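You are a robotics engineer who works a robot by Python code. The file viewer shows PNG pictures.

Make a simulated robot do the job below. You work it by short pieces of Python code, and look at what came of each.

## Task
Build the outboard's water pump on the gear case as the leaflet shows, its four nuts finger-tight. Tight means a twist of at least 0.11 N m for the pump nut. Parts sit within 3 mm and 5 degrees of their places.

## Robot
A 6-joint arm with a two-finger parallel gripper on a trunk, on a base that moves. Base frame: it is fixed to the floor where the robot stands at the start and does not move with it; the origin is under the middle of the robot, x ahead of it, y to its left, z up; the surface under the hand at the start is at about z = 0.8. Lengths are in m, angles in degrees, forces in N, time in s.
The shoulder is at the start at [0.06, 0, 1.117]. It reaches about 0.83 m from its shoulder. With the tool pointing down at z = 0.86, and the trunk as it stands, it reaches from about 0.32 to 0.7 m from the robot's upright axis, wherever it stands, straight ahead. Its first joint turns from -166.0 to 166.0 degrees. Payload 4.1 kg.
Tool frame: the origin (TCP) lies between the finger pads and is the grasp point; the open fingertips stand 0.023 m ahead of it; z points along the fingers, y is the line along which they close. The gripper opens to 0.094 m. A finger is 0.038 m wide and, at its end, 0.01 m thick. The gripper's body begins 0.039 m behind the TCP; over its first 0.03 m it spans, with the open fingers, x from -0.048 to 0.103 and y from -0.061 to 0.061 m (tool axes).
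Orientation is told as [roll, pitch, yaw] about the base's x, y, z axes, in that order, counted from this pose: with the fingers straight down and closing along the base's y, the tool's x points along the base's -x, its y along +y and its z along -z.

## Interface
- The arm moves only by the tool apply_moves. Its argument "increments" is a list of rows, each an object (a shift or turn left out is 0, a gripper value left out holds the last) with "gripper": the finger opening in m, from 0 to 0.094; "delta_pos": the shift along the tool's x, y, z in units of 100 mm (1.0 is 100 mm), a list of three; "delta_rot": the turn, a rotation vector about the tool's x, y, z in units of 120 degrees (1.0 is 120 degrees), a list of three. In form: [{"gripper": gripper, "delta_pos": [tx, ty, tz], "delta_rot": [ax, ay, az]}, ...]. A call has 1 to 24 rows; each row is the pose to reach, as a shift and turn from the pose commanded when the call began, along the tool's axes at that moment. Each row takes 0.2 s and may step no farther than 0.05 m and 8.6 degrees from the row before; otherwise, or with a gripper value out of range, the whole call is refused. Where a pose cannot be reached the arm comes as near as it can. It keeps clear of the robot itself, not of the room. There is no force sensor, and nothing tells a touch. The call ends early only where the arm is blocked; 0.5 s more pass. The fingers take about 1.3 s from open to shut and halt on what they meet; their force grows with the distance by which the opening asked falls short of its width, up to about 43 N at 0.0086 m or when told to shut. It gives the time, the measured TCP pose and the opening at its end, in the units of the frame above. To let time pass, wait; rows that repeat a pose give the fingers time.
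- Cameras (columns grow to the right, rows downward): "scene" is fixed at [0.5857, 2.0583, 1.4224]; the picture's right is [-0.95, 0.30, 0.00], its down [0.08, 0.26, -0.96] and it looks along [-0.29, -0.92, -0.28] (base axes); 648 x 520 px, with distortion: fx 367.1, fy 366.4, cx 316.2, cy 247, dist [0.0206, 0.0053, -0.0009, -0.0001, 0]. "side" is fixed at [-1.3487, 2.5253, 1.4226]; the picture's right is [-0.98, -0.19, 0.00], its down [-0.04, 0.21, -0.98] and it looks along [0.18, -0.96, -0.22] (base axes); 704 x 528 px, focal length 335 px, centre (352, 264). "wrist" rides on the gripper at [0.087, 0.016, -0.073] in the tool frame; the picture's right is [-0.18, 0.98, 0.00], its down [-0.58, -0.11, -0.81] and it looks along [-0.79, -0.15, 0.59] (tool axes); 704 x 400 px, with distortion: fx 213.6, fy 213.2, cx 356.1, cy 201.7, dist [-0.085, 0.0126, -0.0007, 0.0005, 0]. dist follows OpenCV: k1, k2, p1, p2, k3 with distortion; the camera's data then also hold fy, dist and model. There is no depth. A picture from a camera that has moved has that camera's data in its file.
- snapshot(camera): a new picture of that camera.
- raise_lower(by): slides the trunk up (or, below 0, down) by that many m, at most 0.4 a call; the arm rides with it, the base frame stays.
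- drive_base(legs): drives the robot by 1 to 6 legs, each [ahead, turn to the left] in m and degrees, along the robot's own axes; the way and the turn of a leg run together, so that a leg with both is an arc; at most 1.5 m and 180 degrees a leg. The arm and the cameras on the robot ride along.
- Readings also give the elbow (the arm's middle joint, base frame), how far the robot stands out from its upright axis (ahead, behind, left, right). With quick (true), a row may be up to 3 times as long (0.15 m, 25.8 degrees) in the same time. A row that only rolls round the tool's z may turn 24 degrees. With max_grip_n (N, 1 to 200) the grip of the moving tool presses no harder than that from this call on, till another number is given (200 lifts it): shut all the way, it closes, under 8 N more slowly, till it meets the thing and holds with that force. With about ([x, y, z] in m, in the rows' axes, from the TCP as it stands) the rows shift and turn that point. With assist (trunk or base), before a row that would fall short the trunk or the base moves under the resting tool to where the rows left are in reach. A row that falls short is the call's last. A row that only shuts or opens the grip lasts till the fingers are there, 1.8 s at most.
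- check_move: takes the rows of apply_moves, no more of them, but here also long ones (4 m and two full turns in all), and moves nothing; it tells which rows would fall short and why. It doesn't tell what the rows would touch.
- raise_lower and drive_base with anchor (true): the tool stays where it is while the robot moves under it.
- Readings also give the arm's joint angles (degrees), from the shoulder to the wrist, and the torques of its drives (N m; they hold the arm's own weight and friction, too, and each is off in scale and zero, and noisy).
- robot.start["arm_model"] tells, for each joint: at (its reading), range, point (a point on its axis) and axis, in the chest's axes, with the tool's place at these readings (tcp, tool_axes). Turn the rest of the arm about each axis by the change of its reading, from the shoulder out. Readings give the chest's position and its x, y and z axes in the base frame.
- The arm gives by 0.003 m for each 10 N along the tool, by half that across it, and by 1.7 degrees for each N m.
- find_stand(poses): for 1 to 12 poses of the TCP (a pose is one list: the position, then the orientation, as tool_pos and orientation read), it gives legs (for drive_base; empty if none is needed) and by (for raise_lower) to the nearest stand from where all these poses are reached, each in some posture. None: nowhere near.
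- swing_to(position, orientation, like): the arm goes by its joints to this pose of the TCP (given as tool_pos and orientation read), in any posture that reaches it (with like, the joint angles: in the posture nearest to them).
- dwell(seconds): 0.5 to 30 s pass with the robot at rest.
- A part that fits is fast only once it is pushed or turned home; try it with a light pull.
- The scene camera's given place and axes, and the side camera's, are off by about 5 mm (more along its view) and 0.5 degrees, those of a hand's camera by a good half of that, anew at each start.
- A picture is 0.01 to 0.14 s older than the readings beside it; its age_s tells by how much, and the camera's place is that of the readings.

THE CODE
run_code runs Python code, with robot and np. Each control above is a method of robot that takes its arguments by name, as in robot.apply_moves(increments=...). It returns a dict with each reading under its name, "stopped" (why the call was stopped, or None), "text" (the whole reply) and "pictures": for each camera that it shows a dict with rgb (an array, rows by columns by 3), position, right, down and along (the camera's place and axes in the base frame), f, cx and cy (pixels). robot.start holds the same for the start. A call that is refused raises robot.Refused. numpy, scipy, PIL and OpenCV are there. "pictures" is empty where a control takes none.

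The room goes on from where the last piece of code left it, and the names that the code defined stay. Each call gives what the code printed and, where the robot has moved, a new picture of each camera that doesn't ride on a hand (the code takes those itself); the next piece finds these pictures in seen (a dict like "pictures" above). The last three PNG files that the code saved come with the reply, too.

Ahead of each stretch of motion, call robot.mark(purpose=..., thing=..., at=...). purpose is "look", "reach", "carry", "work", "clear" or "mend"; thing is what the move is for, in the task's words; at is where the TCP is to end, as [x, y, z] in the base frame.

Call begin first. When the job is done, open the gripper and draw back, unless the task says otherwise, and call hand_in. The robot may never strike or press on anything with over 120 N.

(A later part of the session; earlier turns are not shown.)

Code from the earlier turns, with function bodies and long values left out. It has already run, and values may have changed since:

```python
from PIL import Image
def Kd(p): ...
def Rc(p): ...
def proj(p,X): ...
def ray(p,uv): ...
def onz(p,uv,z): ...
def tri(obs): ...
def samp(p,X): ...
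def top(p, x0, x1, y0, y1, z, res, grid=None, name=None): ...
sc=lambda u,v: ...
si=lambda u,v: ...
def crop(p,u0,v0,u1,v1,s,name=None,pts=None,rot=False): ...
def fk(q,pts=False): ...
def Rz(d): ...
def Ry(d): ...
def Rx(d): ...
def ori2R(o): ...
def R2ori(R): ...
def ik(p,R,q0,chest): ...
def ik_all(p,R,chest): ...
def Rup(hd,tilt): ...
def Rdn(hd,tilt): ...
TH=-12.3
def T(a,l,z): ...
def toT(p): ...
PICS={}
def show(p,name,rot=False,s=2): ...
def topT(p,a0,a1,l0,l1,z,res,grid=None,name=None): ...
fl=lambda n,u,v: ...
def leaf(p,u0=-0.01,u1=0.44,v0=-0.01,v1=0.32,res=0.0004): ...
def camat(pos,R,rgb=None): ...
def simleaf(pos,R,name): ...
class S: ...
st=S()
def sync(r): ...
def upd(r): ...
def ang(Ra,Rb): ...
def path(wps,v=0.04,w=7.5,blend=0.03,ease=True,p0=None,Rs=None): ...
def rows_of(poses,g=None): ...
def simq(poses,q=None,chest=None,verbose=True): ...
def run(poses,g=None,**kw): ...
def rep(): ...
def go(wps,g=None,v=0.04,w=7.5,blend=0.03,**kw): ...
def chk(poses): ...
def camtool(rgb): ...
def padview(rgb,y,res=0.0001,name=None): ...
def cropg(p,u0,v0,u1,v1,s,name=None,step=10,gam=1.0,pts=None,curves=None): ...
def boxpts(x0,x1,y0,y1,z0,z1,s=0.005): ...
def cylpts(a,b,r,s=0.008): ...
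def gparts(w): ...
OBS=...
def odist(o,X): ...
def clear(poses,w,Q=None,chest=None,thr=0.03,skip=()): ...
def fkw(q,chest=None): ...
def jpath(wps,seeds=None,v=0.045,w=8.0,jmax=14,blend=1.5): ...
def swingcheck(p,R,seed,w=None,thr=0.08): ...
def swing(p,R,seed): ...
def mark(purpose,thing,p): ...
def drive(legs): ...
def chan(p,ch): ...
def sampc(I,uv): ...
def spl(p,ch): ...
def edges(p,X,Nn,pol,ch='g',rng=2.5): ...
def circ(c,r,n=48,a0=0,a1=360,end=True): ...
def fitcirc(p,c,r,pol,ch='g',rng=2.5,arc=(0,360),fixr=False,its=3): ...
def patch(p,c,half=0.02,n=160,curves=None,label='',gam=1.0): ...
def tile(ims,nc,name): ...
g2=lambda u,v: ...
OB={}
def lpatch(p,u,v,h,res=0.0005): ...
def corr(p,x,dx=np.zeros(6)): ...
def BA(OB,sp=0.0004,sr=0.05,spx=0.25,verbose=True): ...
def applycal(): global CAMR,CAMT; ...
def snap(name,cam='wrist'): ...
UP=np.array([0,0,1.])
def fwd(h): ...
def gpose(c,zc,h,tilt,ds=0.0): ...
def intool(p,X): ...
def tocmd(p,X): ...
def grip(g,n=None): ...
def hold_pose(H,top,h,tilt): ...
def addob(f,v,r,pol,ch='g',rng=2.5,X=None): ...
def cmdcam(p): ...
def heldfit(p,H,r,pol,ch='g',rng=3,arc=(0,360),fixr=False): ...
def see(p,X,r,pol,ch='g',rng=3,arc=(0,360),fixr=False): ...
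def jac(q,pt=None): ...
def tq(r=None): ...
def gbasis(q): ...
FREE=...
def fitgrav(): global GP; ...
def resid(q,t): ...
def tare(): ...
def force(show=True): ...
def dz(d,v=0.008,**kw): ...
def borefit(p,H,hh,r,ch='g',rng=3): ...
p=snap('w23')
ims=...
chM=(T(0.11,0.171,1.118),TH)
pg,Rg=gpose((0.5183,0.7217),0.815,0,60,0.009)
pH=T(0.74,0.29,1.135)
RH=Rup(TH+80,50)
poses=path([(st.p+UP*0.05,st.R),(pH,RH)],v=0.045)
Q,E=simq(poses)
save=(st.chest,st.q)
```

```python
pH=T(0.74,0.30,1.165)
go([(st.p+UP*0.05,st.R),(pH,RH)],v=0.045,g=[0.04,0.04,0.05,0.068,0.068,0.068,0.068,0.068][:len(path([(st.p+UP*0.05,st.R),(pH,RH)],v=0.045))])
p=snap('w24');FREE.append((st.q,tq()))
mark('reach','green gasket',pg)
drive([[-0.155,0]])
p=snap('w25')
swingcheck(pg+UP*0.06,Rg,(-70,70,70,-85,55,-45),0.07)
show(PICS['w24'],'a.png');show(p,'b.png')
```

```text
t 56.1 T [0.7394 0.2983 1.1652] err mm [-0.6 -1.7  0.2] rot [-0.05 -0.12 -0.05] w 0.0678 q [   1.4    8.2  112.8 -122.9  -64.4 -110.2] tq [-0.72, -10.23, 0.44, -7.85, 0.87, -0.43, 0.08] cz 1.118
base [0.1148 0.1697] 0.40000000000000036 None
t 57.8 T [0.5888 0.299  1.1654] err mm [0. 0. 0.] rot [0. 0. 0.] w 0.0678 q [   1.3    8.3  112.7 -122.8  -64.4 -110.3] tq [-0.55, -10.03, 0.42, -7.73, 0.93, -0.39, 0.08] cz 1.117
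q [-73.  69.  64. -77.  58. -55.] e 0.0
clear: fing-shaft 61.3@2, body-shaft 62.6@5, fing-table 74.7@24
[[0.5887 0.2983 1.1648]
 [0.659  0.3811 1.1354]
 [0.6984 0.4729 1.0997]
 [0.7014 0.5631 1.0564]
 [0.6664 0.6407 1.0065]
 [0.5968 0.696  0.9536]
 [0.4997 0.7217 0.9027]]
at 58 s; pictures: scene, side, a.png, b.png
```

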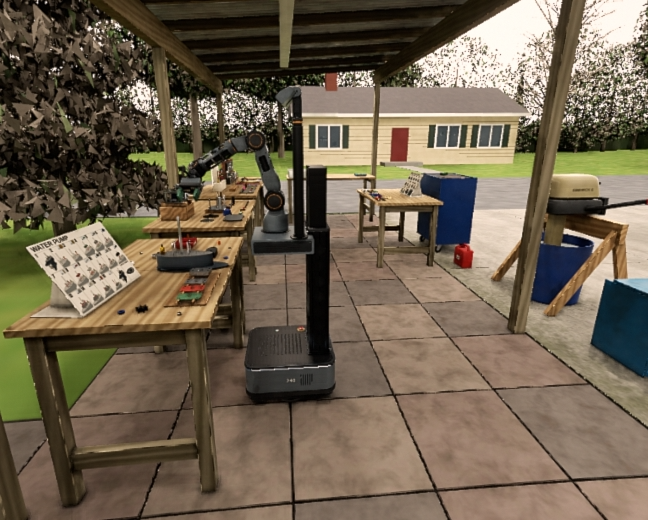

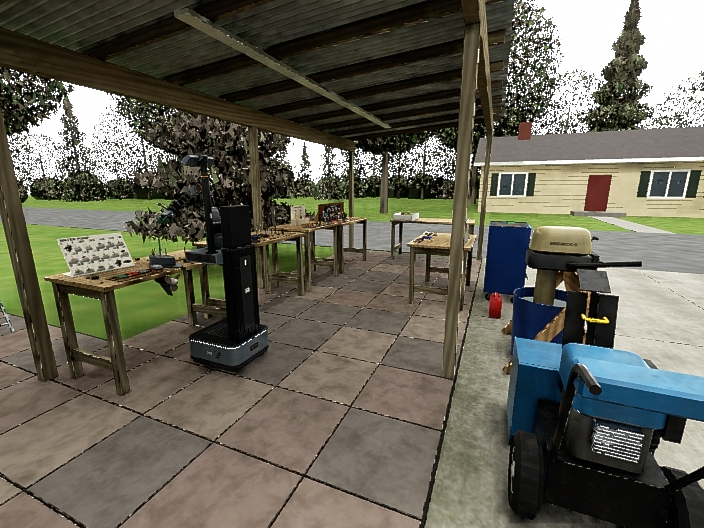

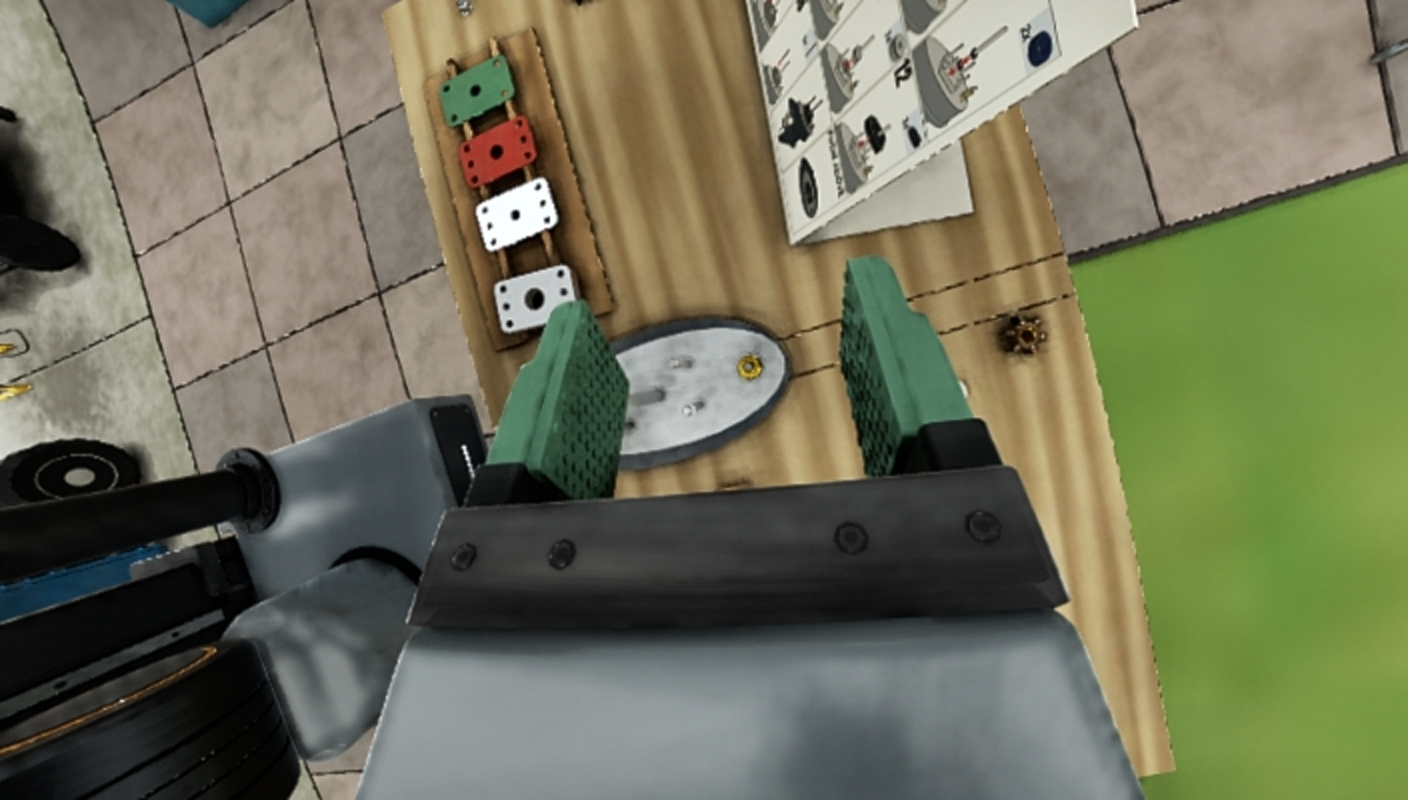

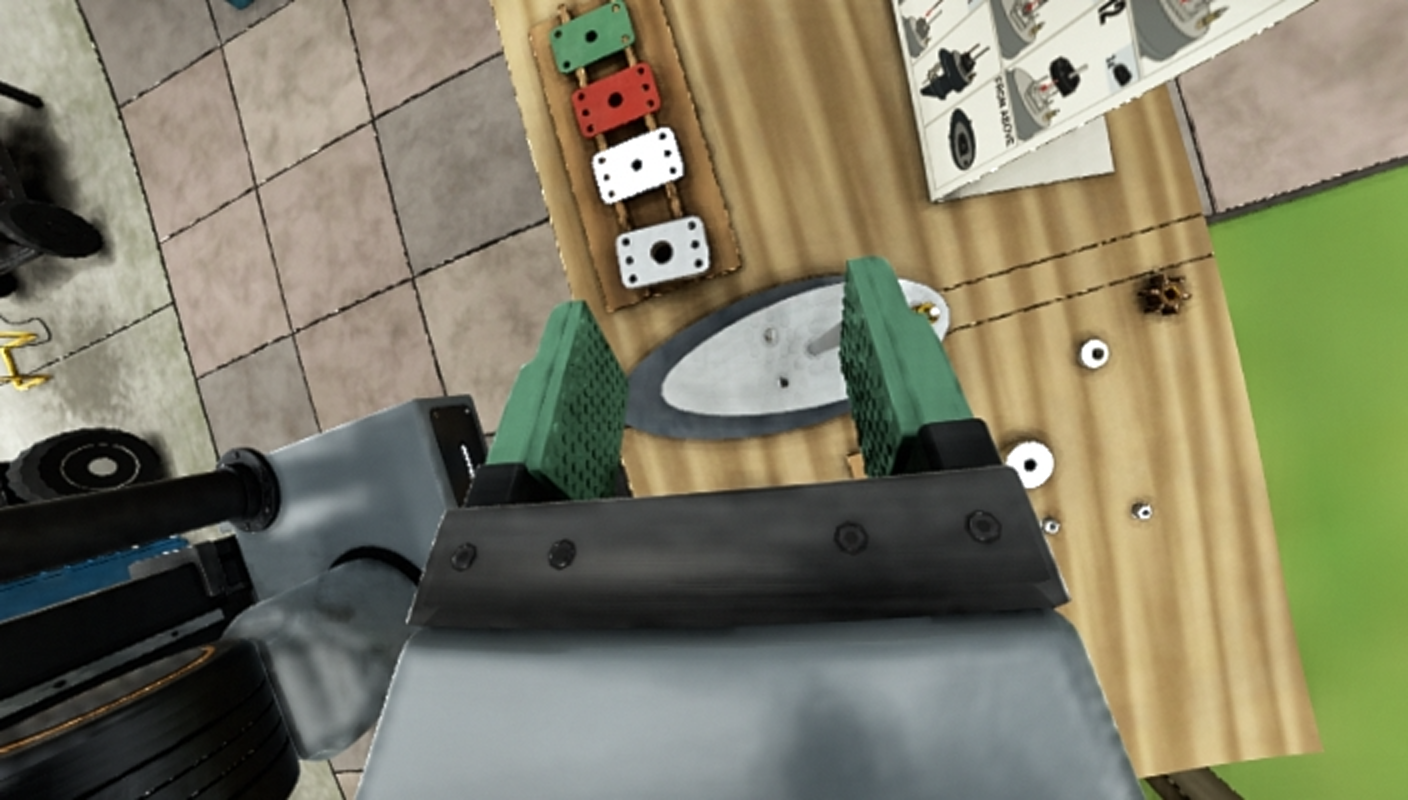

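```python
swing(pg+UP*0.06,Rg,(-70,70,70,-85,55,-45));FREE.append((st.q,tq()))
p=snap('w26');show(p,'a.png')
HOLES=[(0.036,0.02),(0.036,-0.02),(-0.036,0.02),(-0.036,-0.02)]
def platefit(p,c,yaw,rc,ch='g',pol=1,holes=HOLES,rh=0.0046,rng=3,name=None,verbose=True):
    """fit centre hole + small holes of a level plate at height c[2]; returns centre, yaw, scale"""
    c=np.array(c,float);out=[];cur=[]
    for (x,y),r in [((0,0),rc)]*(rc>0)+[(h,rh) for h in holes]:
        X=c+fwd(yaw)*x+fwd(yaw+90)*y
        cc,rr,e,n=fitcirc(p,X,r,pol,ch,rng)
        ok=e<0.45 and n>25 and abs(rr-r)<0.0012
        if ok: out.append((x,y,*toT(cc)[:2]));cur.append(circ(cc,rr)[0])
        if verbose: print('  ',(x,y),(toT(cc-X)[:2]*1000).round(2),round(rr*1000,2),round(e,2),n,'' if ok else 'X')
    o=np.array(out);m=o[:,0]+1j*o[:,1];w=o[:,2]+1j*o[:,3]
    k=((w-w.mean())*np.conj(m-m.mean())).sum()/(abs(m-m.mean())**2).sum();c0=w.mean()-k*m.mean()
    print('plate',round(c0.real,4),round(c0.imag,4),'yaw',round(np.degrees(np.angle(k)),2),'scale',round(abs(k),4),'res',(abs(c0+k*m-w)*1000).round(2),'z if scale 1',round(p['position'][2]-(p['position'][2]-c[2])/abs(k),4))
    if name: tile([patch(p,c,0.065,800,cur)],1,name)
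    return T(c0.real,c0.imag,c[2]),np.degrees(np.angle(k)),abs(k)
cg,yg,sg=platefit(p,T(0.5183,0.7217,0.821),0,0.007,'gr',-1,name='b.png')
```

```text
t 61.1 T [0.4989 0.7214 0.9032] err mm [-0.9 -0.3  0.5] rot [ 0.17 -0.14  0.05] w 0.0678 q [-72.7  69.1  64.1 -77.4  58.2 -54.8] tq [-0.91, -21.14, 0.55, -6.77, -0.72, 0.51, 0.11] cz 1.117
   (0, 0) [0. 0.] 7.0 9.0 0 X
   (0.036, 0.02) [0. 0.] 4.6 9.0 0 X
   (0.036, -0.02) [0. 0.] 4.6 9.0 0 X
   (-0.036, 0.02) [0. 0.] 4.6 9.0 0 X
   (-0.036, -0.02) [0. 0.] 4.6 9.0 0 X
Traceback (most recent call last):
  File "code45", line 19, in <module>
    cg,yg,sg=platefit(p,T(0.5183,0.7217,0.821),0,0.007,'gr',-1,name='b.png')
             ~~~~~~~~^^^^^^^^^^^^^^^^^^^^^^^^^^^^^^^^^^^^^^^^^^^^^^^^^^^^^^^
  File "code45", line 14, in platefit
    o=np.array(out);m=o[:,0]+1j*o[:,1];w=o[:,2]+1j*o[:,3]
                      ~^^^^^
IndexError: too many indices for array: array is 1-dimensional, but 2 were indexed
at 61 s; pictures: scene, side, a.png
```

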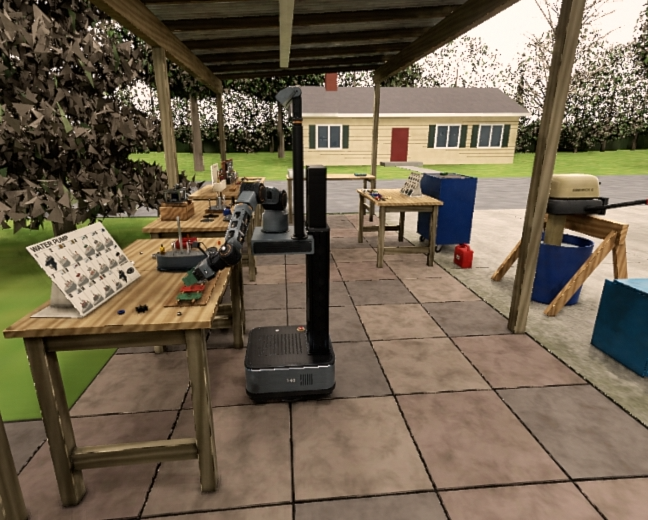

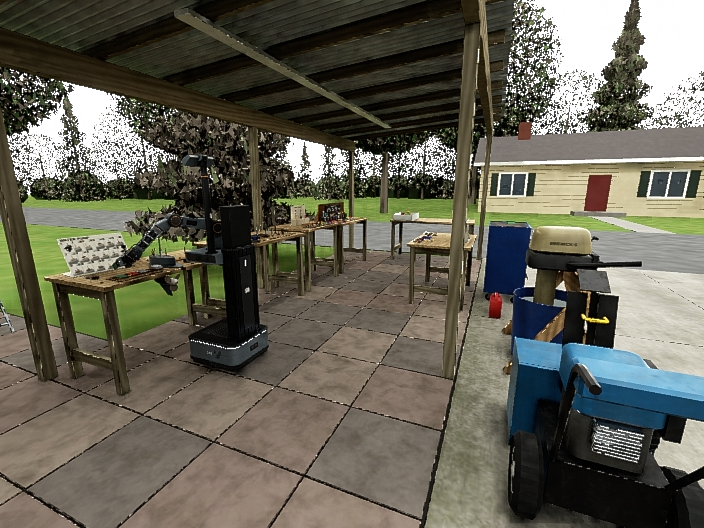

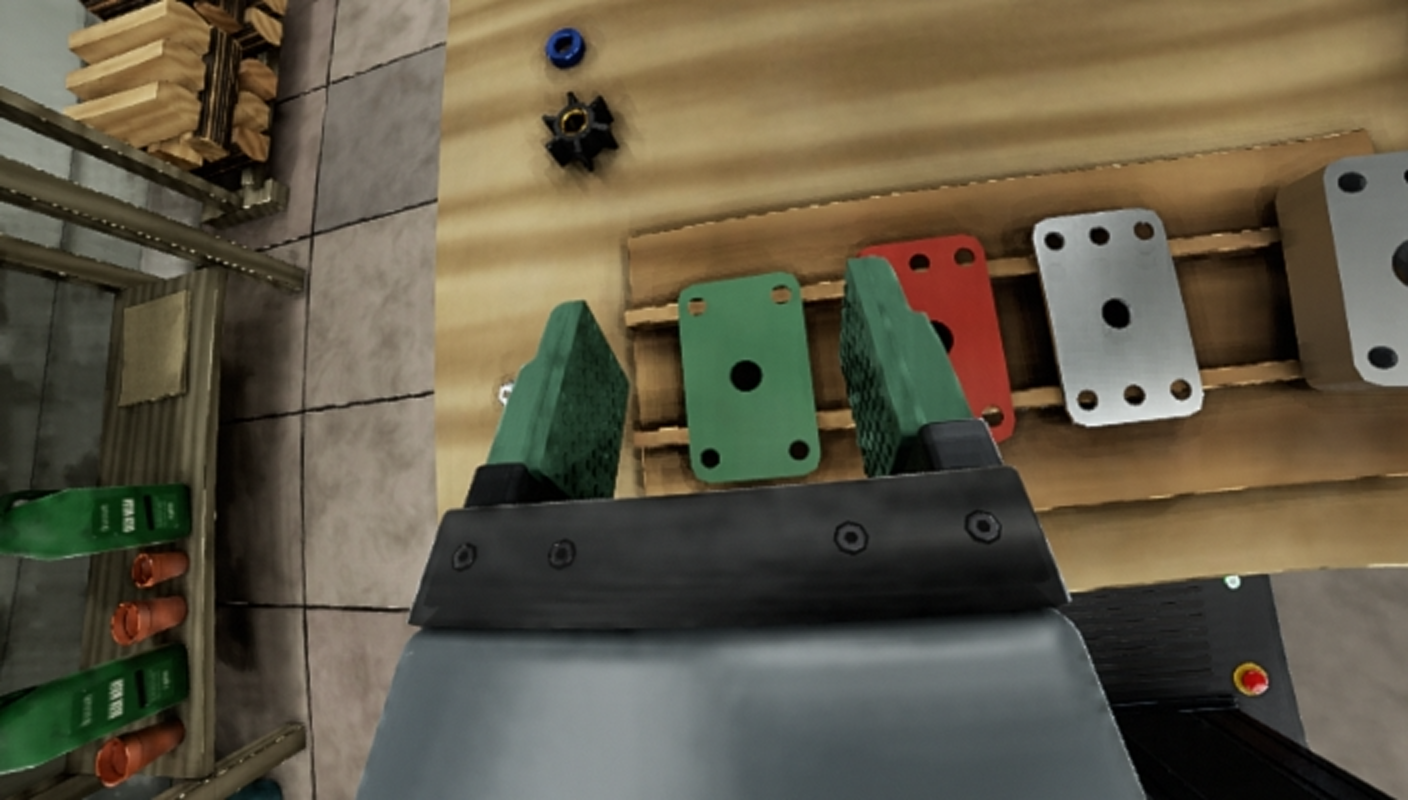

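```python
cg,yg,sg=platefit(p,T(0.5183,0.7217,0.821),0,0.007,(-0.7,1,0),1,name='b.png')
H6=HOLES+[(0.036,0),(-0.036,0)]
cw,yw,sw=platefit(p,T(0.5269,0.558,0.8218),0,0.0065,'b',1,holes=H6)
for n in ['w24','w25']:
    platefit(PICS[n],T(0.5183,0.7217,0.821),0,0.007,(-0.7,1,0),1,verbose=False,rng=2)
    platefit(PICS[n],T(0.524,0.6384,0.8214),0,0.0085,'r',1,holes=H6,verbose=False,rng=2)
for n in ['w9','w10','w25']: platefit(PICS[n],T(0.5282,0.4518,0.835),-6,0.012,'g',1,holes=H6,verbose=(n=='w10'),rng=2.5)
tile([patch(p,T(0.674,0.8035,0.818),0.035,500,gam=0.6),patch(p,T(0.744,0.8138,0.807),0.035,500,gam=0.6)],2,'a.png')
```

```text
(0, 0) [-0.07 -0.29] 7.13 0.09 48 
   (0.036, 0.02) [-0.02 -0.49] 4.42 0.2 48 
   (0.036, -0.02) [-0.03 -0.42] 4.6 0.14 48 
   (-0.036, 0.02) [-0.1  -0.27] 4.3 0.08 48 
   (-0.036, -0.02) [-0.14 -0.36] 4.29 0.06 48 
plate 0.5182 0.7213 yaw -0.09 scale 1.0011 res [0.08 0.09 0.04 0.03 0.03] z if scale 1 0.8212
   (0, 0) [-0.3   0.32] 6.26 0.26 48 
   (0.036, 0.02) [-0.16 -0.28] 4.33 0.08 48 
   (0.036, -0.02) [-0.21 -0.24] 4.38 0.09 48 
   (-0.036, 0.02) [-0.07 -0.45] 4.35 0.06 48 
   (-0.036, -0.02) [-0.14 -0.39] 4.44 0.05 48 
   (0.036, 0) [-0.27 -0.33] 4.33 0.11 48 
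   (-0.036, 0) [-0.17 -0.42] 4.41 0.08 48 
plate 0.5267 0.5577 yaw 0.08 scale 0.9988 res [0.59 0.11 0.05 0.15 0.11 0.13 0.12] z if scale 1 0.8216
plate 0.5183 0.7216 yaw 0.16 scale 0.9884 res [0.27 0.12 0.19 0.01 0.09] z if scale 1 0.8157
plate 0.5249 0.6379 yaw 0.25 scale 1.0031 res [0.18 0.31 0.12 0.22 0.16 0.08] z if scale 1 0.8228
plate 0.5176 0.7205 yaw 0.43 scale 0.9988 res [0.1  0.15 0.18 0.1 ] z if scale 1 0.8205
plate 0.5237 0.637 yaw 0.2 scale 1.0104 res [0.11 0.34 0.59 0.42 0.5  0.29 0.31] z if scale 1 0.8261
plate 0.5283 0.4516 yaw -6.02 scale 1.0022 res [0.07 0.15 0.1  0.07 0.07 0.13 0.11] z if scale 1 0.8356
   (0, 0) [ 2.61 -0.99] 12.11 0.07 48 
   (0.036, 0.02) [ 2.45 -1.16] 4.28 0.08 48 
   (0.036, -0.02) [ 2.38 -0.91] 4.22 0.06 48 
   (-0.036, 0.02) [ 2.88 -1.08] 4.08 0.08 48 
   (-0.036, -0.02) [ 2.84 -1.03] 4.05 0.1 48 
   (0.036, 0) [ 2.49 -1.06] 4.11 0.07 48 
   (-0.036, 0) [ 2.87 -1.06] 4.14 0.06 48 
plate 0.5308 0.4508 yaw -6.04 scale 0.9945 res [0.07 0.01 0.07 0.08 0.1  0.05 0.03] z if scale 1 0.8337
plate 0.5274 0.4515 yaw -6.02 scale 1.0035 res [0.35 0.15 0.15 0.11 0.12 0.08 0.14] z if scale 1 0.8366
at 61 s; pictures: b.png, a.png
```

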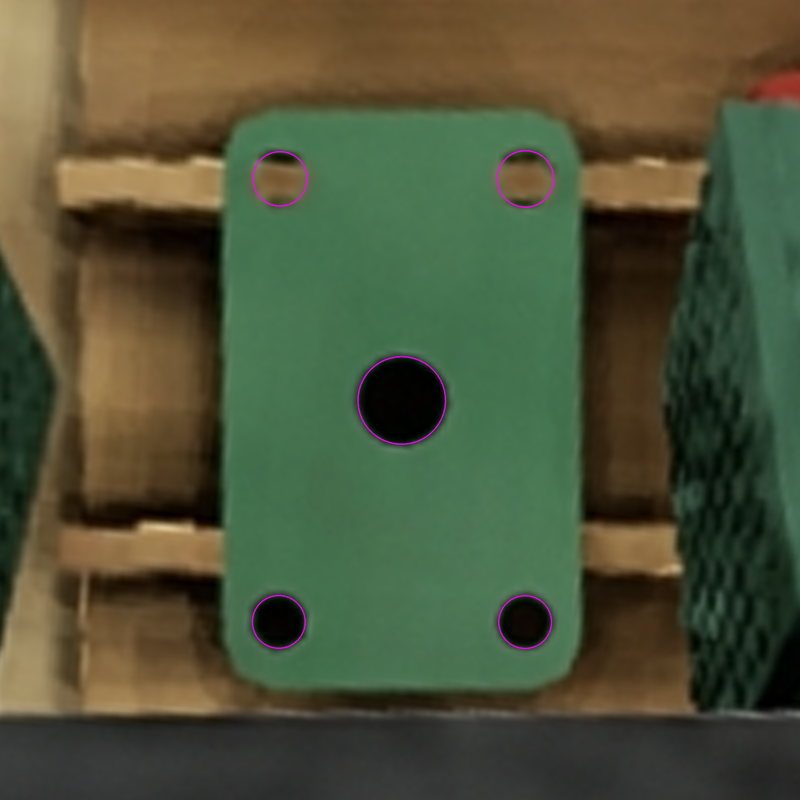

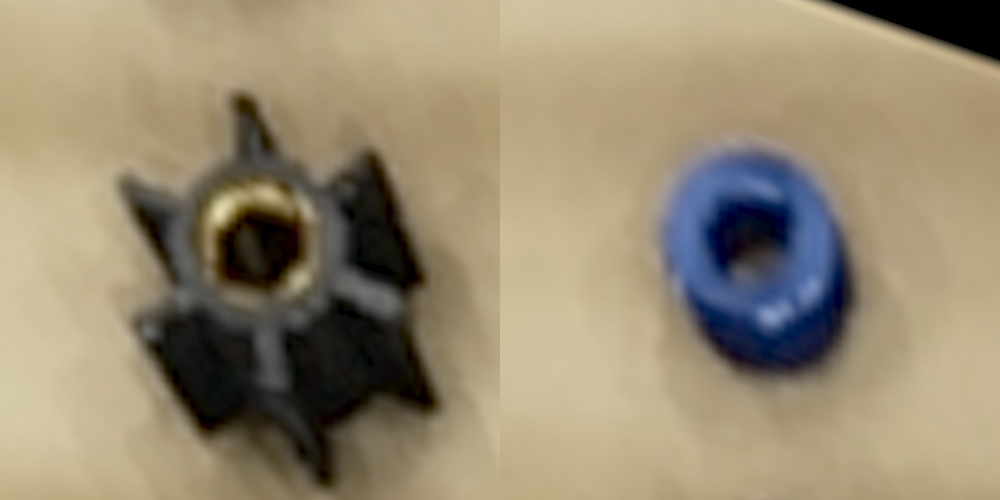

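```python
c=toT(tocmd(p,cg));print(c)
pg,Rg=gpose(c,c[2]-0.0055,yg,60,0.008)
go([(pg+UP*0.015,Rg),(pg,Rg)],v=0.02,blend=0.005)
p=snap('w27');c2,y2,s2=platefit(p,cg,yg,0.007,(-0.7,1,0),1,verbose=False);print(toT(tocmd(p,c2)),intool(p,c2));force()
show(p,'a.png')
```

```text
[0.5166 0.7208 0.82  ]
t 62.6 T [0.499  0.7212 0.8416] err mm [-0.   0.4 -0.6] rot [ 0.15 -0.24  0.13] w 0.0678 q [-72.7  78.2  57.7 -79.   57.6 -51.8] tq [-0.53, -20.88, 0.37, -6.83, -0.59, 0.61, 0.06] cz 1.117
plate 0.5181 0.7212 yaw -0.03 scale 0.9953 res [0.09 0.01 0.04 0.03 0.05] z if scale 1 0.8204
[0.5165 0.7213 0.8214] [-0.0092 -0.0005  0.0256]
   force on tool (a,l,z) [-0.4 -0.5  0.7] res [ 0.04  0.43 -0.17  0.01 -0.11 -0.02]
at 63 s; pictures: scene, side, a.png
```

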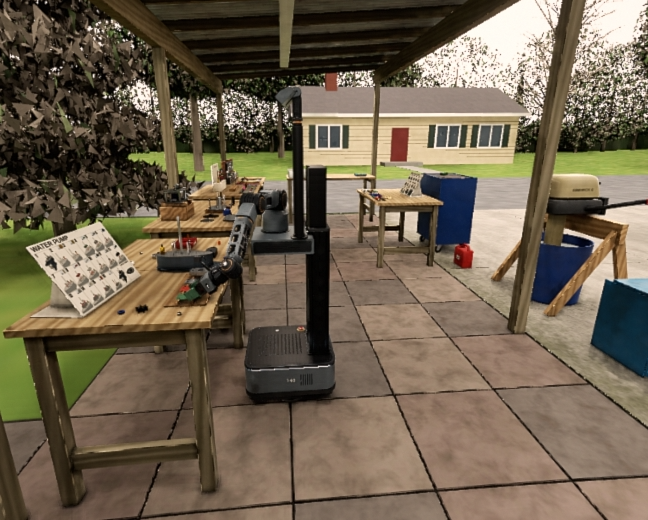

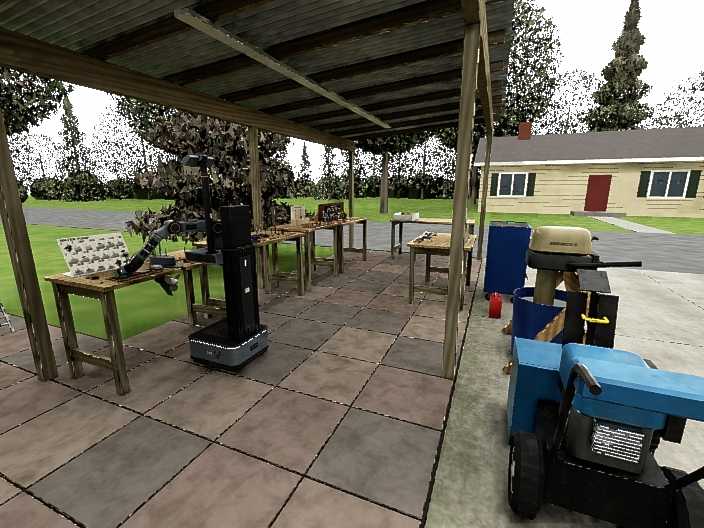

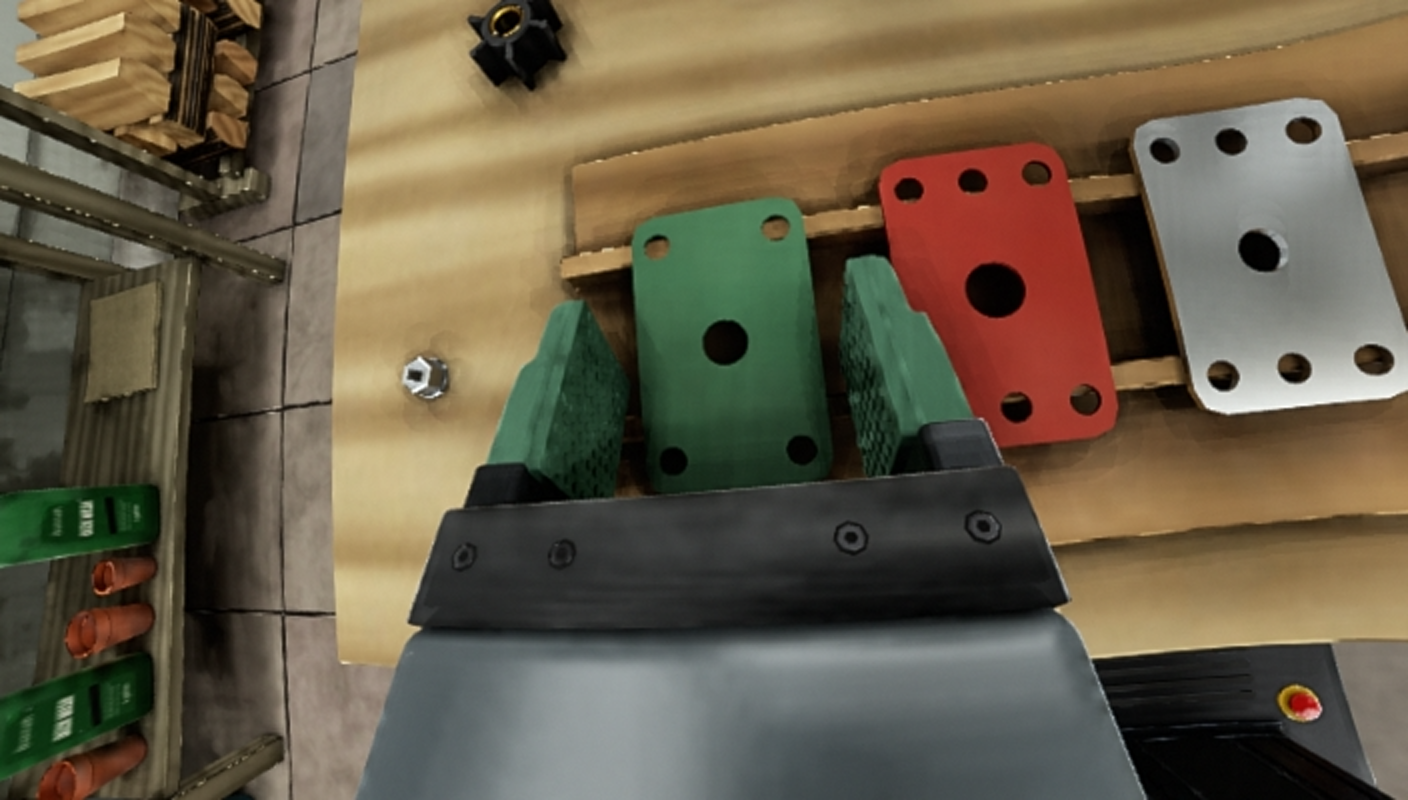

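```python
grip(0.0,15)
p=snap('w28');c2,y2,s2=platefit(p,cg,yg,0.007,(-0.7,1,0),1,verbose=False)
ztop=p['position'][2]-(p['position'][2]-c2[2])/s2
c2,y2,s2=platefit(p,T(*toT(c2)[:2],ztop),y2,0.007,(-0.7,1,0),1,verbose=False)
HG=intool(p,c2);print(HG)
q=cmdcam(p);_,yh,_=platefit(q,p['cp']+p['cR']@HG,0,0.007,(-0.7,1,0),1,verbose=False);yh-=yg;print('yaw in hand',yh)
SH=np.array([0.645,0.308]);YS=-0.2
p1,R1=hold_pose(HG,T(*SH,1.066+0.008),YS-yh,60)
wps=[(st.p+UP*0.06,st.R),(T(0.53,0.52,1.03),R1),(T(0.58,0.36,1.125),R1),(p1+UP*0.018,R1),(p1,R1)]
poses=path(wps,v=0.042,blend=0.02);Q,E=simq(poses);clear(poses,0.058,Q,thr=0.04)
def partclear(poses,H,pts,thr=0.04):
    best={}
    for i,(a,R) in enumerate(poses):
        X=a+R@H+pts
        for n,o in OBS.items():
            d=odist(o,X)
            if d<best.get(n,(thr,))[0]: best[n]=(d,i)
    print('part:',{k:(round(v[0]*1000,1),v[1]) for k,v in best.items()})
PL=boxpts(-0.048,0.048,-0.03,0.03,-0.002,0)@Rz(TH).T
partclear(poses,HG,PL);chk(poses)
```

```text
t 63.8 T [0.4985 0.7224 0.8412] err mm [-0.6  1.6 -1. ] rot [ 0.08 -0.12  0.06] w 0.0576 q [-72.7  78.2  57.6 -79.   57.6 -51.9] tq [-0.9, -20.41, 0.48, -6.98, -0.63, 0.66, 0.06] cz 1.117
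plate 0.5168 0.7212 yaw 0.12 scale 0.9974 res [0.07 0.03 0.05 0.01 0.02] z if scale 1 0.8207
plate 0.5169 0.7213 yaw 0.11 scale 1.0 res [0.08 0.03 0.05 0.   0.03] z if scale 1 0.8207
[-0.0096 -0.0001  0.0257]
plate 0.5164 0.7209 yaw -0.04 scale 0.9993 res [0.1  0.06 0.03 0.03 0.04] z if scale 1 0.8209
yaw in hand 0.04627386714994018
n 15 maxerr 0.0 maxstep [ 7.  8. 11. 11.  5.  7.] min [ -73.    4.   60. -128.   27.  -54.] max [-24.  75. 132. -78.  58. -35.] end [ -24.    9.  131. -128.   28.  -35.]
clear: fing-shaft 23.7@14, fing-table 35.0@0
part: {'table': (np.float64(39.8), 0), 'shaft': (np.float64(6.0), 14)}
every row is in reach
at 64 s; pictures: scene, side
```

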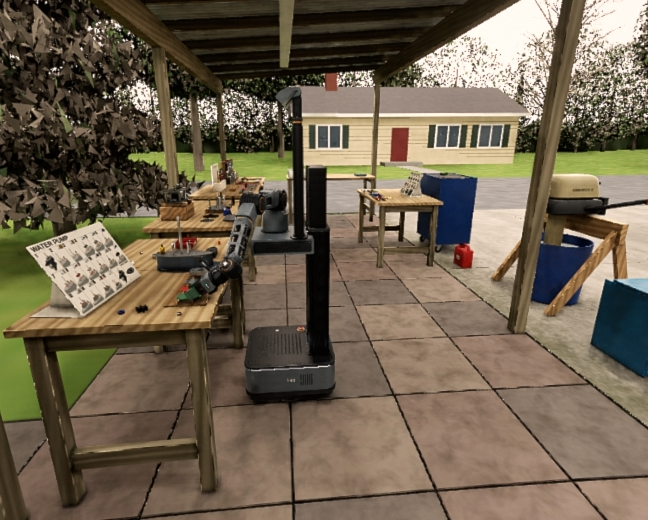

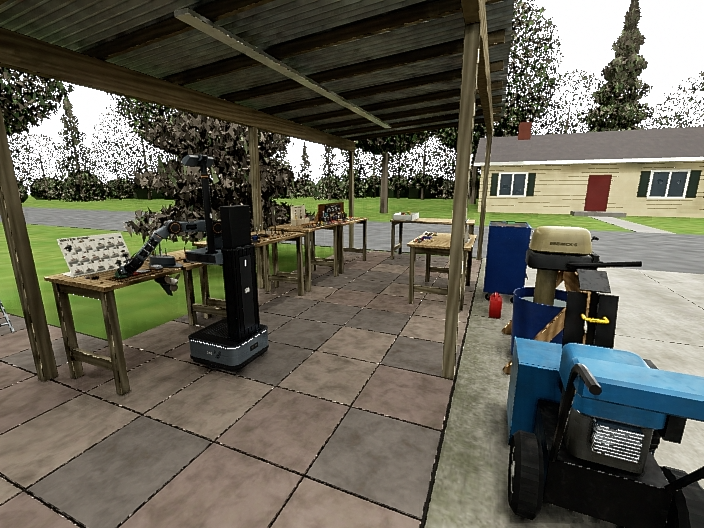

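```python
mark('carry','green gasket',hold_pose(HG,T(*SH,0.884),YS-yh,60)[0])
run(poses);FREE.append((st.q,tq()))
p=snap('w29');show(p,'a.png');q=cmdcam(p)
c3,y3,s3=platefit(q,p['cp']+p['cR']@HG,YS,0,(-0.7,1,0),1)
a=cropg(p,340,148,388,196,14,curves=[circ(T(*SH,1.066),0.005)[0]]);b=cropg(p,340,148,388,196,14,gam=0.7);Image.fromarray(np.hstack([a,b])).save('b.png')
```

```text
t 67.3 T [0.6263 0.308  1.0946] err mm [-1.3  0.  -0.6] rot [-0.22 -0.05 -0.  ] w 0.0576 q [ -24.5    9.1  131.5 -128.5   27.9  -35.2] tq [-0.92, -9.19, 0.34, -7.4, -0.11, 0.97, 0.03] cz 1.117
   (0.036, 0.02) [ 0.66 -0.07] 4.2 0.22 47 
   (0.036, -0.02) [ 0.67 -0.19] 4.31 0.26 47 
   (-0.036, 0.02) [-1.29 -0.45] 4.41 0.44 37 
   (-0.036, -0.02) [-1.41  0.19] 4.69 0.32 40 
plate 0.6447 0.3079 yaw -0.22 scale 1.0199 res [0.43 0.46 0.77 0.79] z if scale 1 1.0766
at 67 s; pictures: scene, side, a.png, b.png
```

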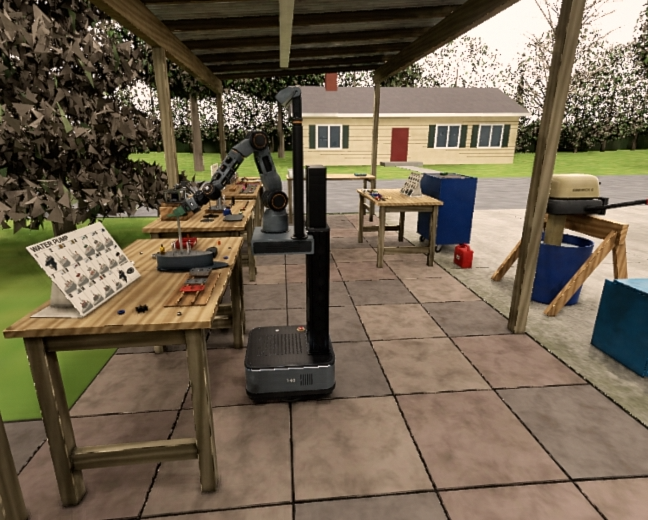

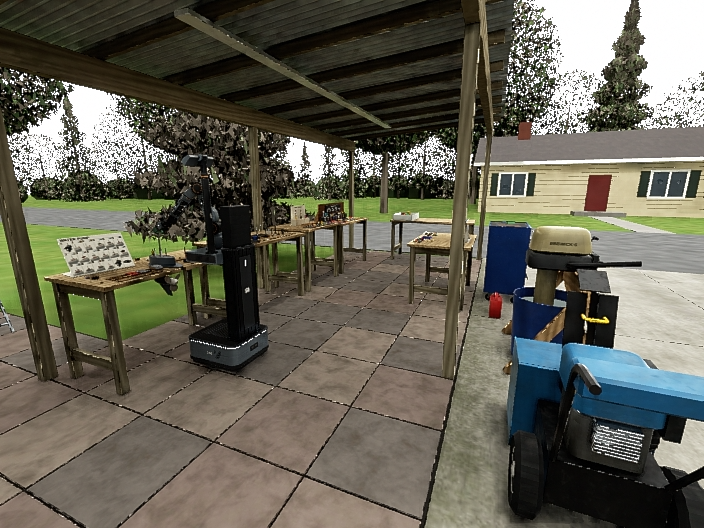

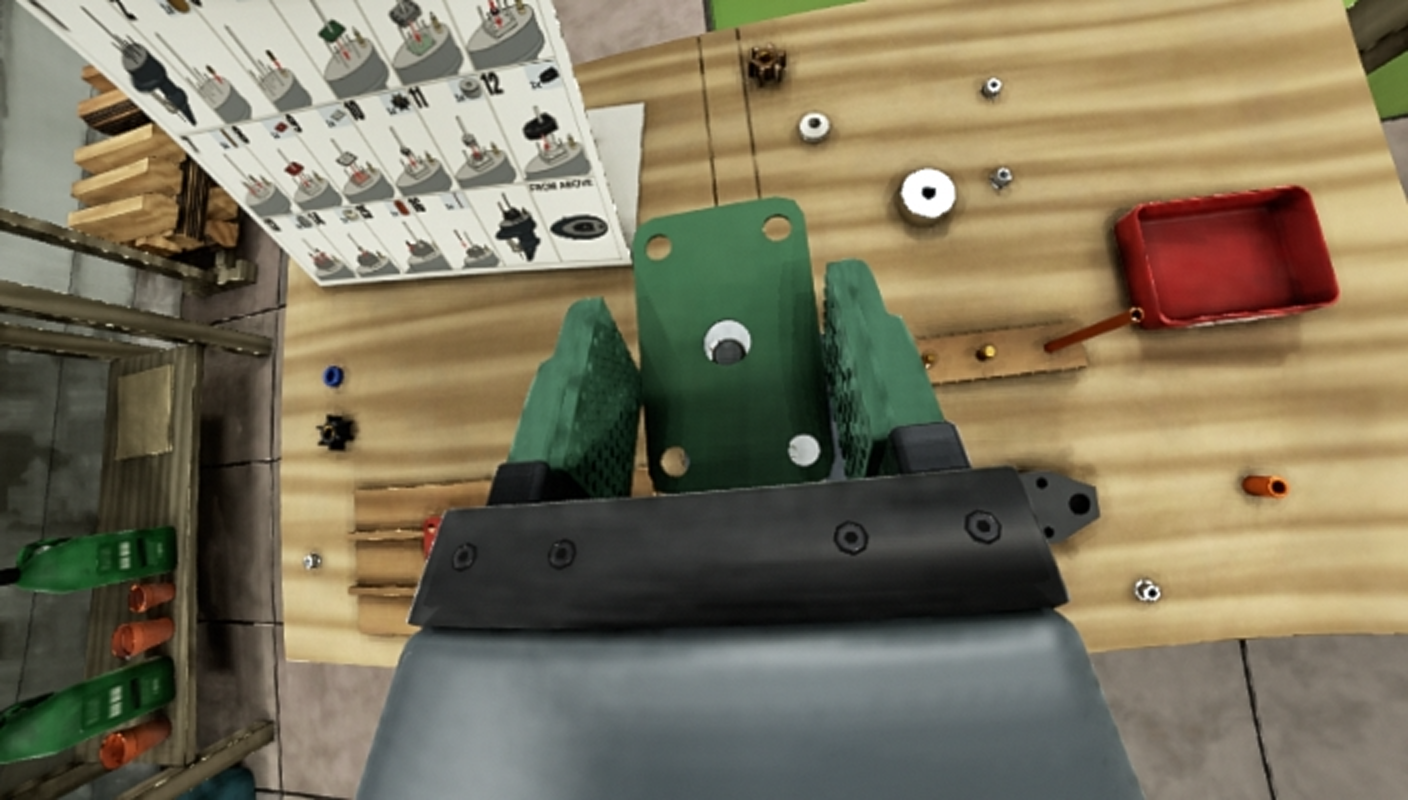

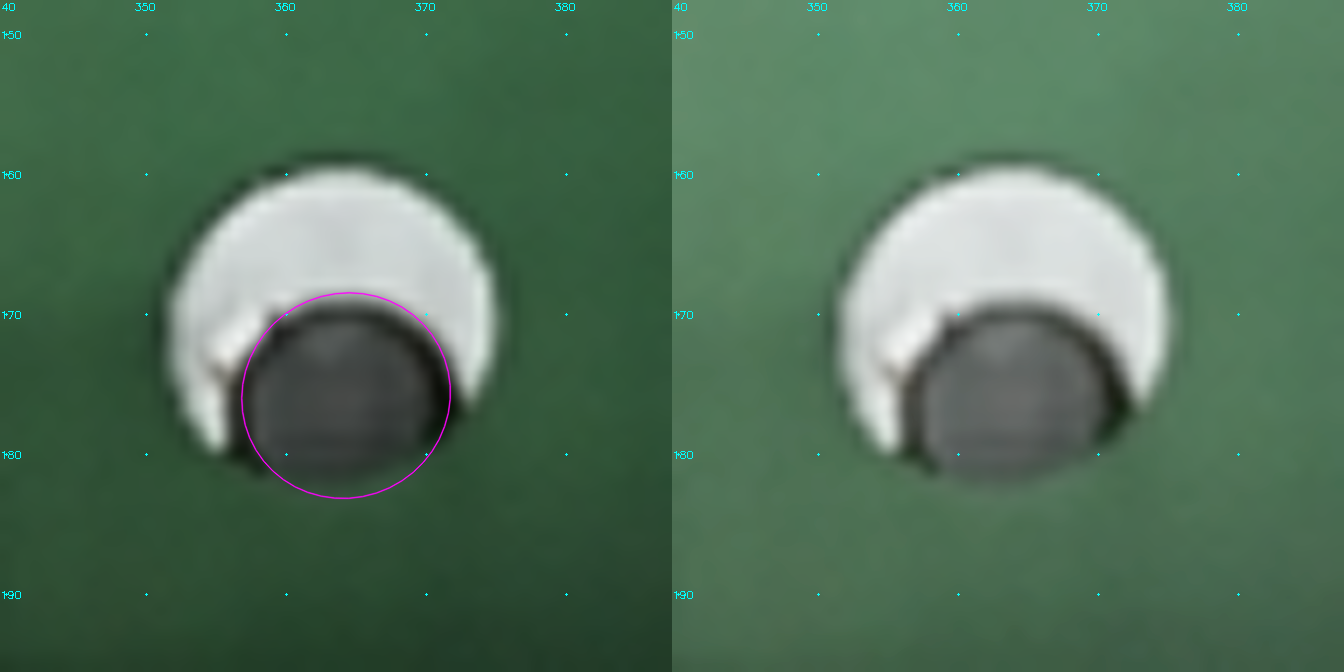

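```python
c3,y3,s3=platefit(q,p['cp']+p['cR']@HG,YS,0,'g',-1)
ch_,rr,e,n=fitcirc(q,p['cp']+p['cR']@HG,0.007,-1,'g',3,(-100,100));print(toT(ch_),rr,e)
t1=see(p,T(*SH,1.0655),0.0055,1,'g',2,(-90,90))
t2=see(p,T(*SH,1.066),0.0044,-1,'g',1.5,(-120,120))
print(toT(t2-ch_)*1000, toT(t1-ch_)*1000)
cropg(seen['scene'],150,180,220,250,12,'a.png',step=0)
```

```text
(0.036, 0.02) [-0.49 -0.24] 4.11 0.16 48 
   (0.036, -0.02) [-0.42 -0.  ] 4.17 0.18 46 
   (-0.036, 0.02) [ 0.15 -0.15] 4.5 0.16 47 
   (-0.036, -0.02) [ 0.05 -0.08] 4.61 0.12 48 
plate 0.6448 0.3079 yaw -0.21 scale 0.9932 res [0.07 0.02 0.13 0.1 ] z if scale 1 1.0731
[0.6449 0.3078 1.074 ] 0.00736927149136457 0.10048603176541572
seen [0.6441 0.3083 1.0655] r 5.7 e 0.08 48 cmd [0.6426 0.3085 1.0662]
seen [0.6442 0.3083 1.066 ] r 4.25 e 0.12 48 cmd [0.6427 0.3086 1.0667]
[-2.1626  0.7323 -7.26  ] [-2.2429  0.6832 -7.7598]
at 67 s; pictures: a.png
```

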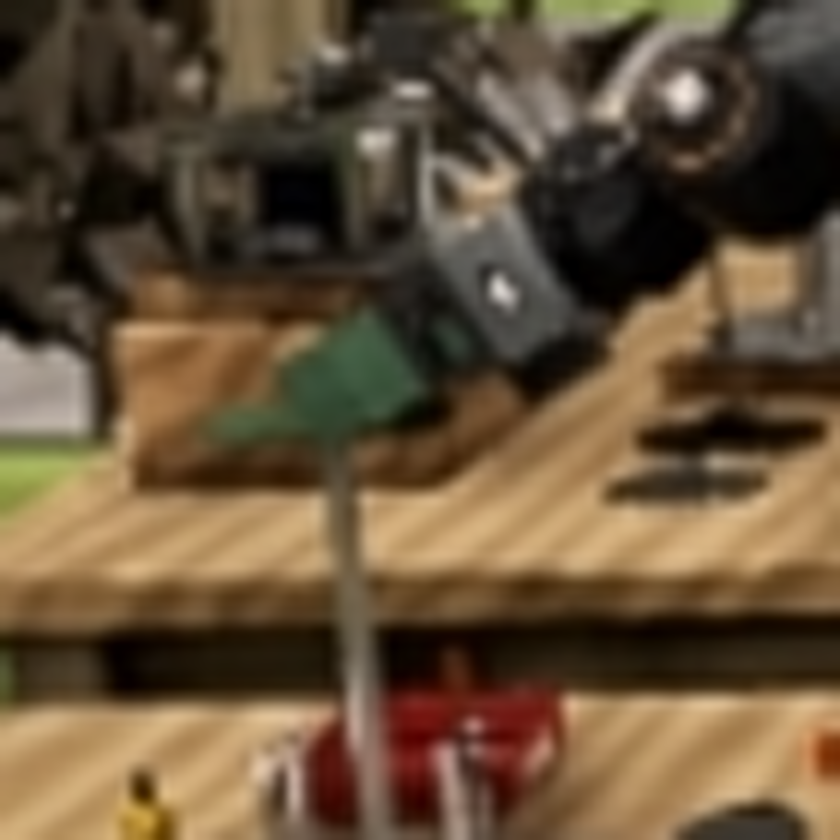

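```python
d=T(-0.0019,0.0007,0)
run([(st.p+d-UP*z,st.R) for z in (0.001,0.004,0.009,0.015,0.025,0.04)]);force()
p=snap('w30');show(p,'a.png');q=cmdcam(p)
hc=p['cp']+p['cR']@HG
cropg(q,335,110,400,200,10,'b.png',curves=[circ(hc,0.0072)[0],circ(hc,0.0058)[0],circ(hc+UP*0.03,0.0058)[0]],gam=0.8)
```

```text
t 68.9 T [0.6275 0.3091 1.055 ] err mm [ 1.8  0.4 -0.2] rot [-0.24 -0.15  0.1 ] w 0.0576 q [ -24.7   15.3  132.8 -137.4   33.1  -24.6] tq [-0.51, -11.05, 0.39, -6.11, -0.15, 1.0, 0.09] cz 1.117
   force on tool (a,l,z) [ 0.3 -0.2 -0.1] res [ 0.06 -0.44  0.06 -0.05 -0.05  0.01]
at 69 s; pictures: scene, side, a.png, b.png
```

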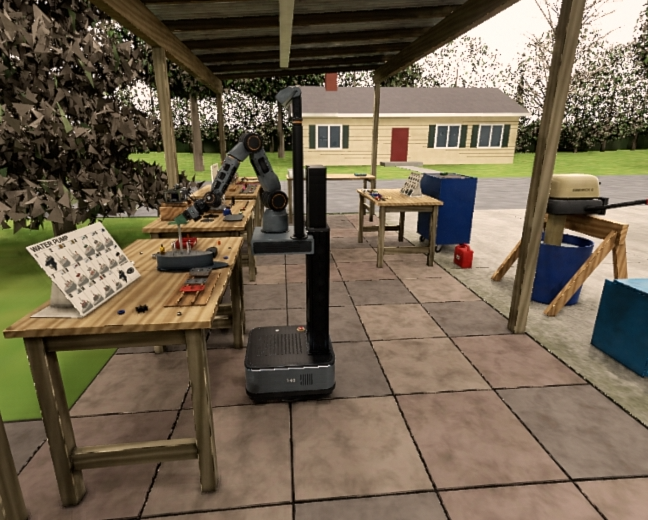

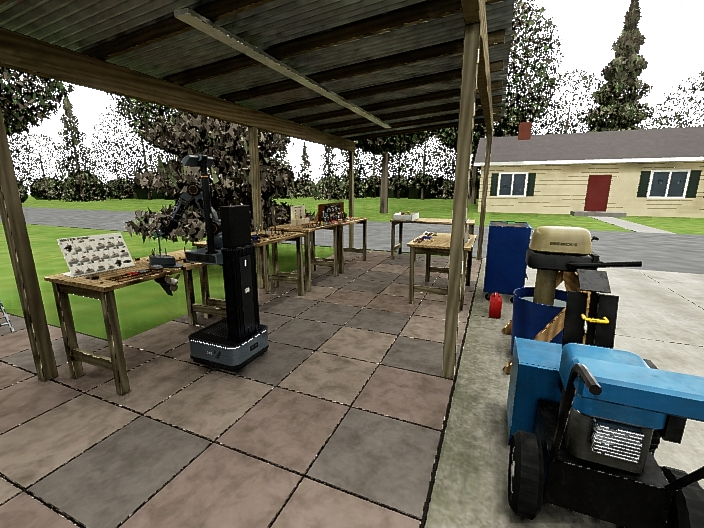

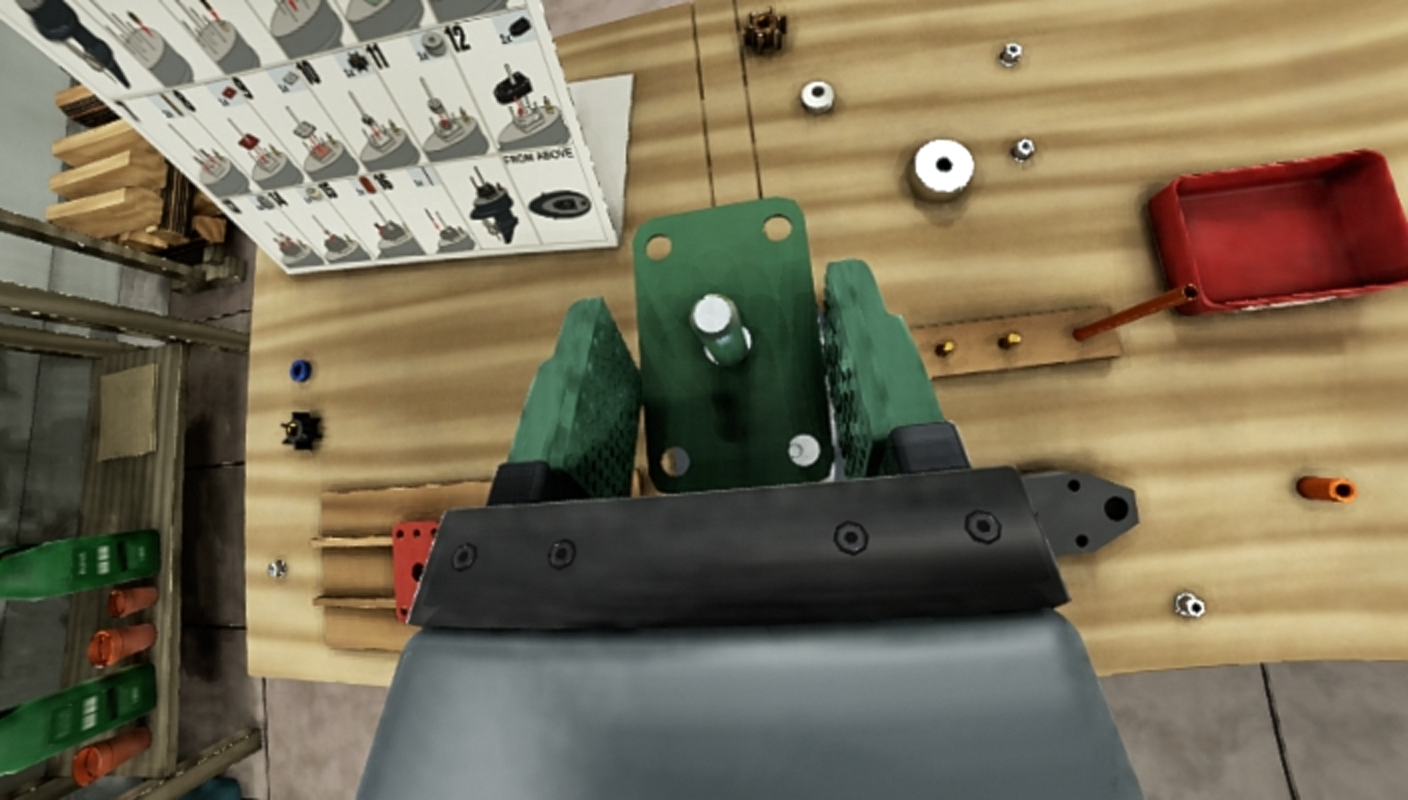

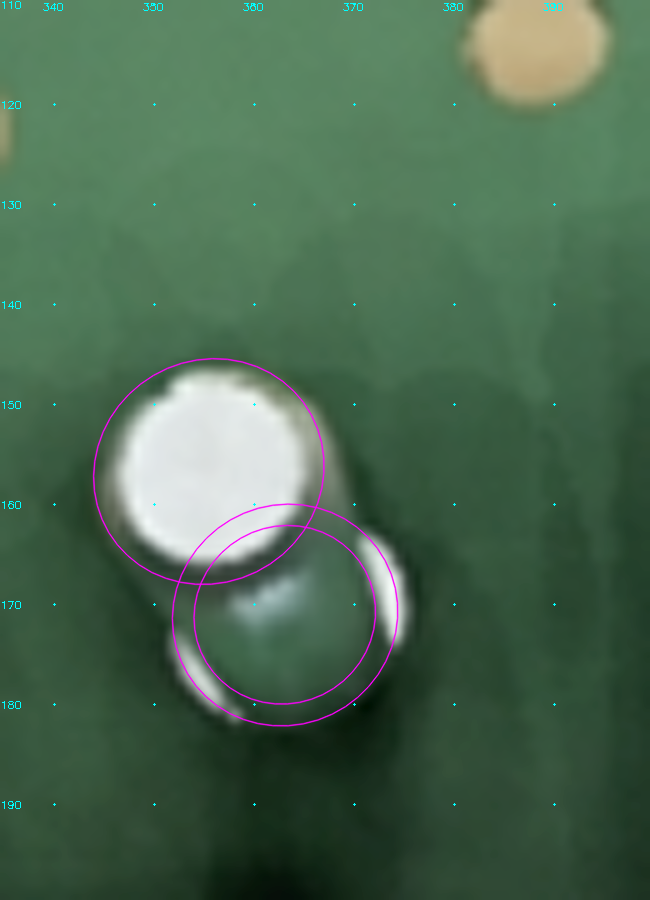

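```python
OB[('shafttop','w29')]=proj(PICS['w29'],fitcirc(PICS['w29'],T(*SH,1.066),0.0044,-1,'g',1.5,(-120,120))[0])
OB[('shafttop','w30')]=proj(p,fitcirc(p,T(*SH,1.066),0.0046,-1,'g',3)[0])
dz(0.948-toT(st.p+st.R@HG)[2],v=0.025)
def studview(p,H,yaw,name,ztop=0.9395,rh=0.0044,gam=0.8):
    q=cmdcam(p);hc=p['cp']+p['cR']@H;ims=[]
    for x,y in HOLES:
        X=hc+fwd(yaw)*x+fwd(yaw+90)*y;Xs=X.copy();Xs[2]=ztop+(q['position'][2]-p['position'][2])
        u,v=np.round(proj(q,X)).astype(int)
        ims.append(np.vstack([cropg(q,u-12,v-12,u+12,v+12,14,step=5,gam=gam,curves=[circ(Xs,0.003)[0]],pts=[Xs]),cropg(q,u-12,v-12,u+12,v+12,14,step=0,gam=gam)]))
    Image.fromarray(np.hstack(ims)).save(name)
p=snap('w31');show(p,'a.png');studview(p,HG,YS,'b.png')
```

```text
t 70.4 T [0.6261 0.3085 0.9672] err mm [ 0.4 -0.2 -2. ] rot [-0.24 -0.15  0.1 ] w 0.0576 q [ -24.8   30.7  132.1 -148.4   45.   -10.5] tq [-1.02, -12.52, 0.46, -4.64, 0.07, 0.99, 0.03] cz 1.117
   force on tool (a,l,z) [-0.  -0.4  0.8] res [-0.45  0.24 -0.14  0.07 -0.15 -0.05]
at 70 s; pictures: scene, side, a.png, b.png
```

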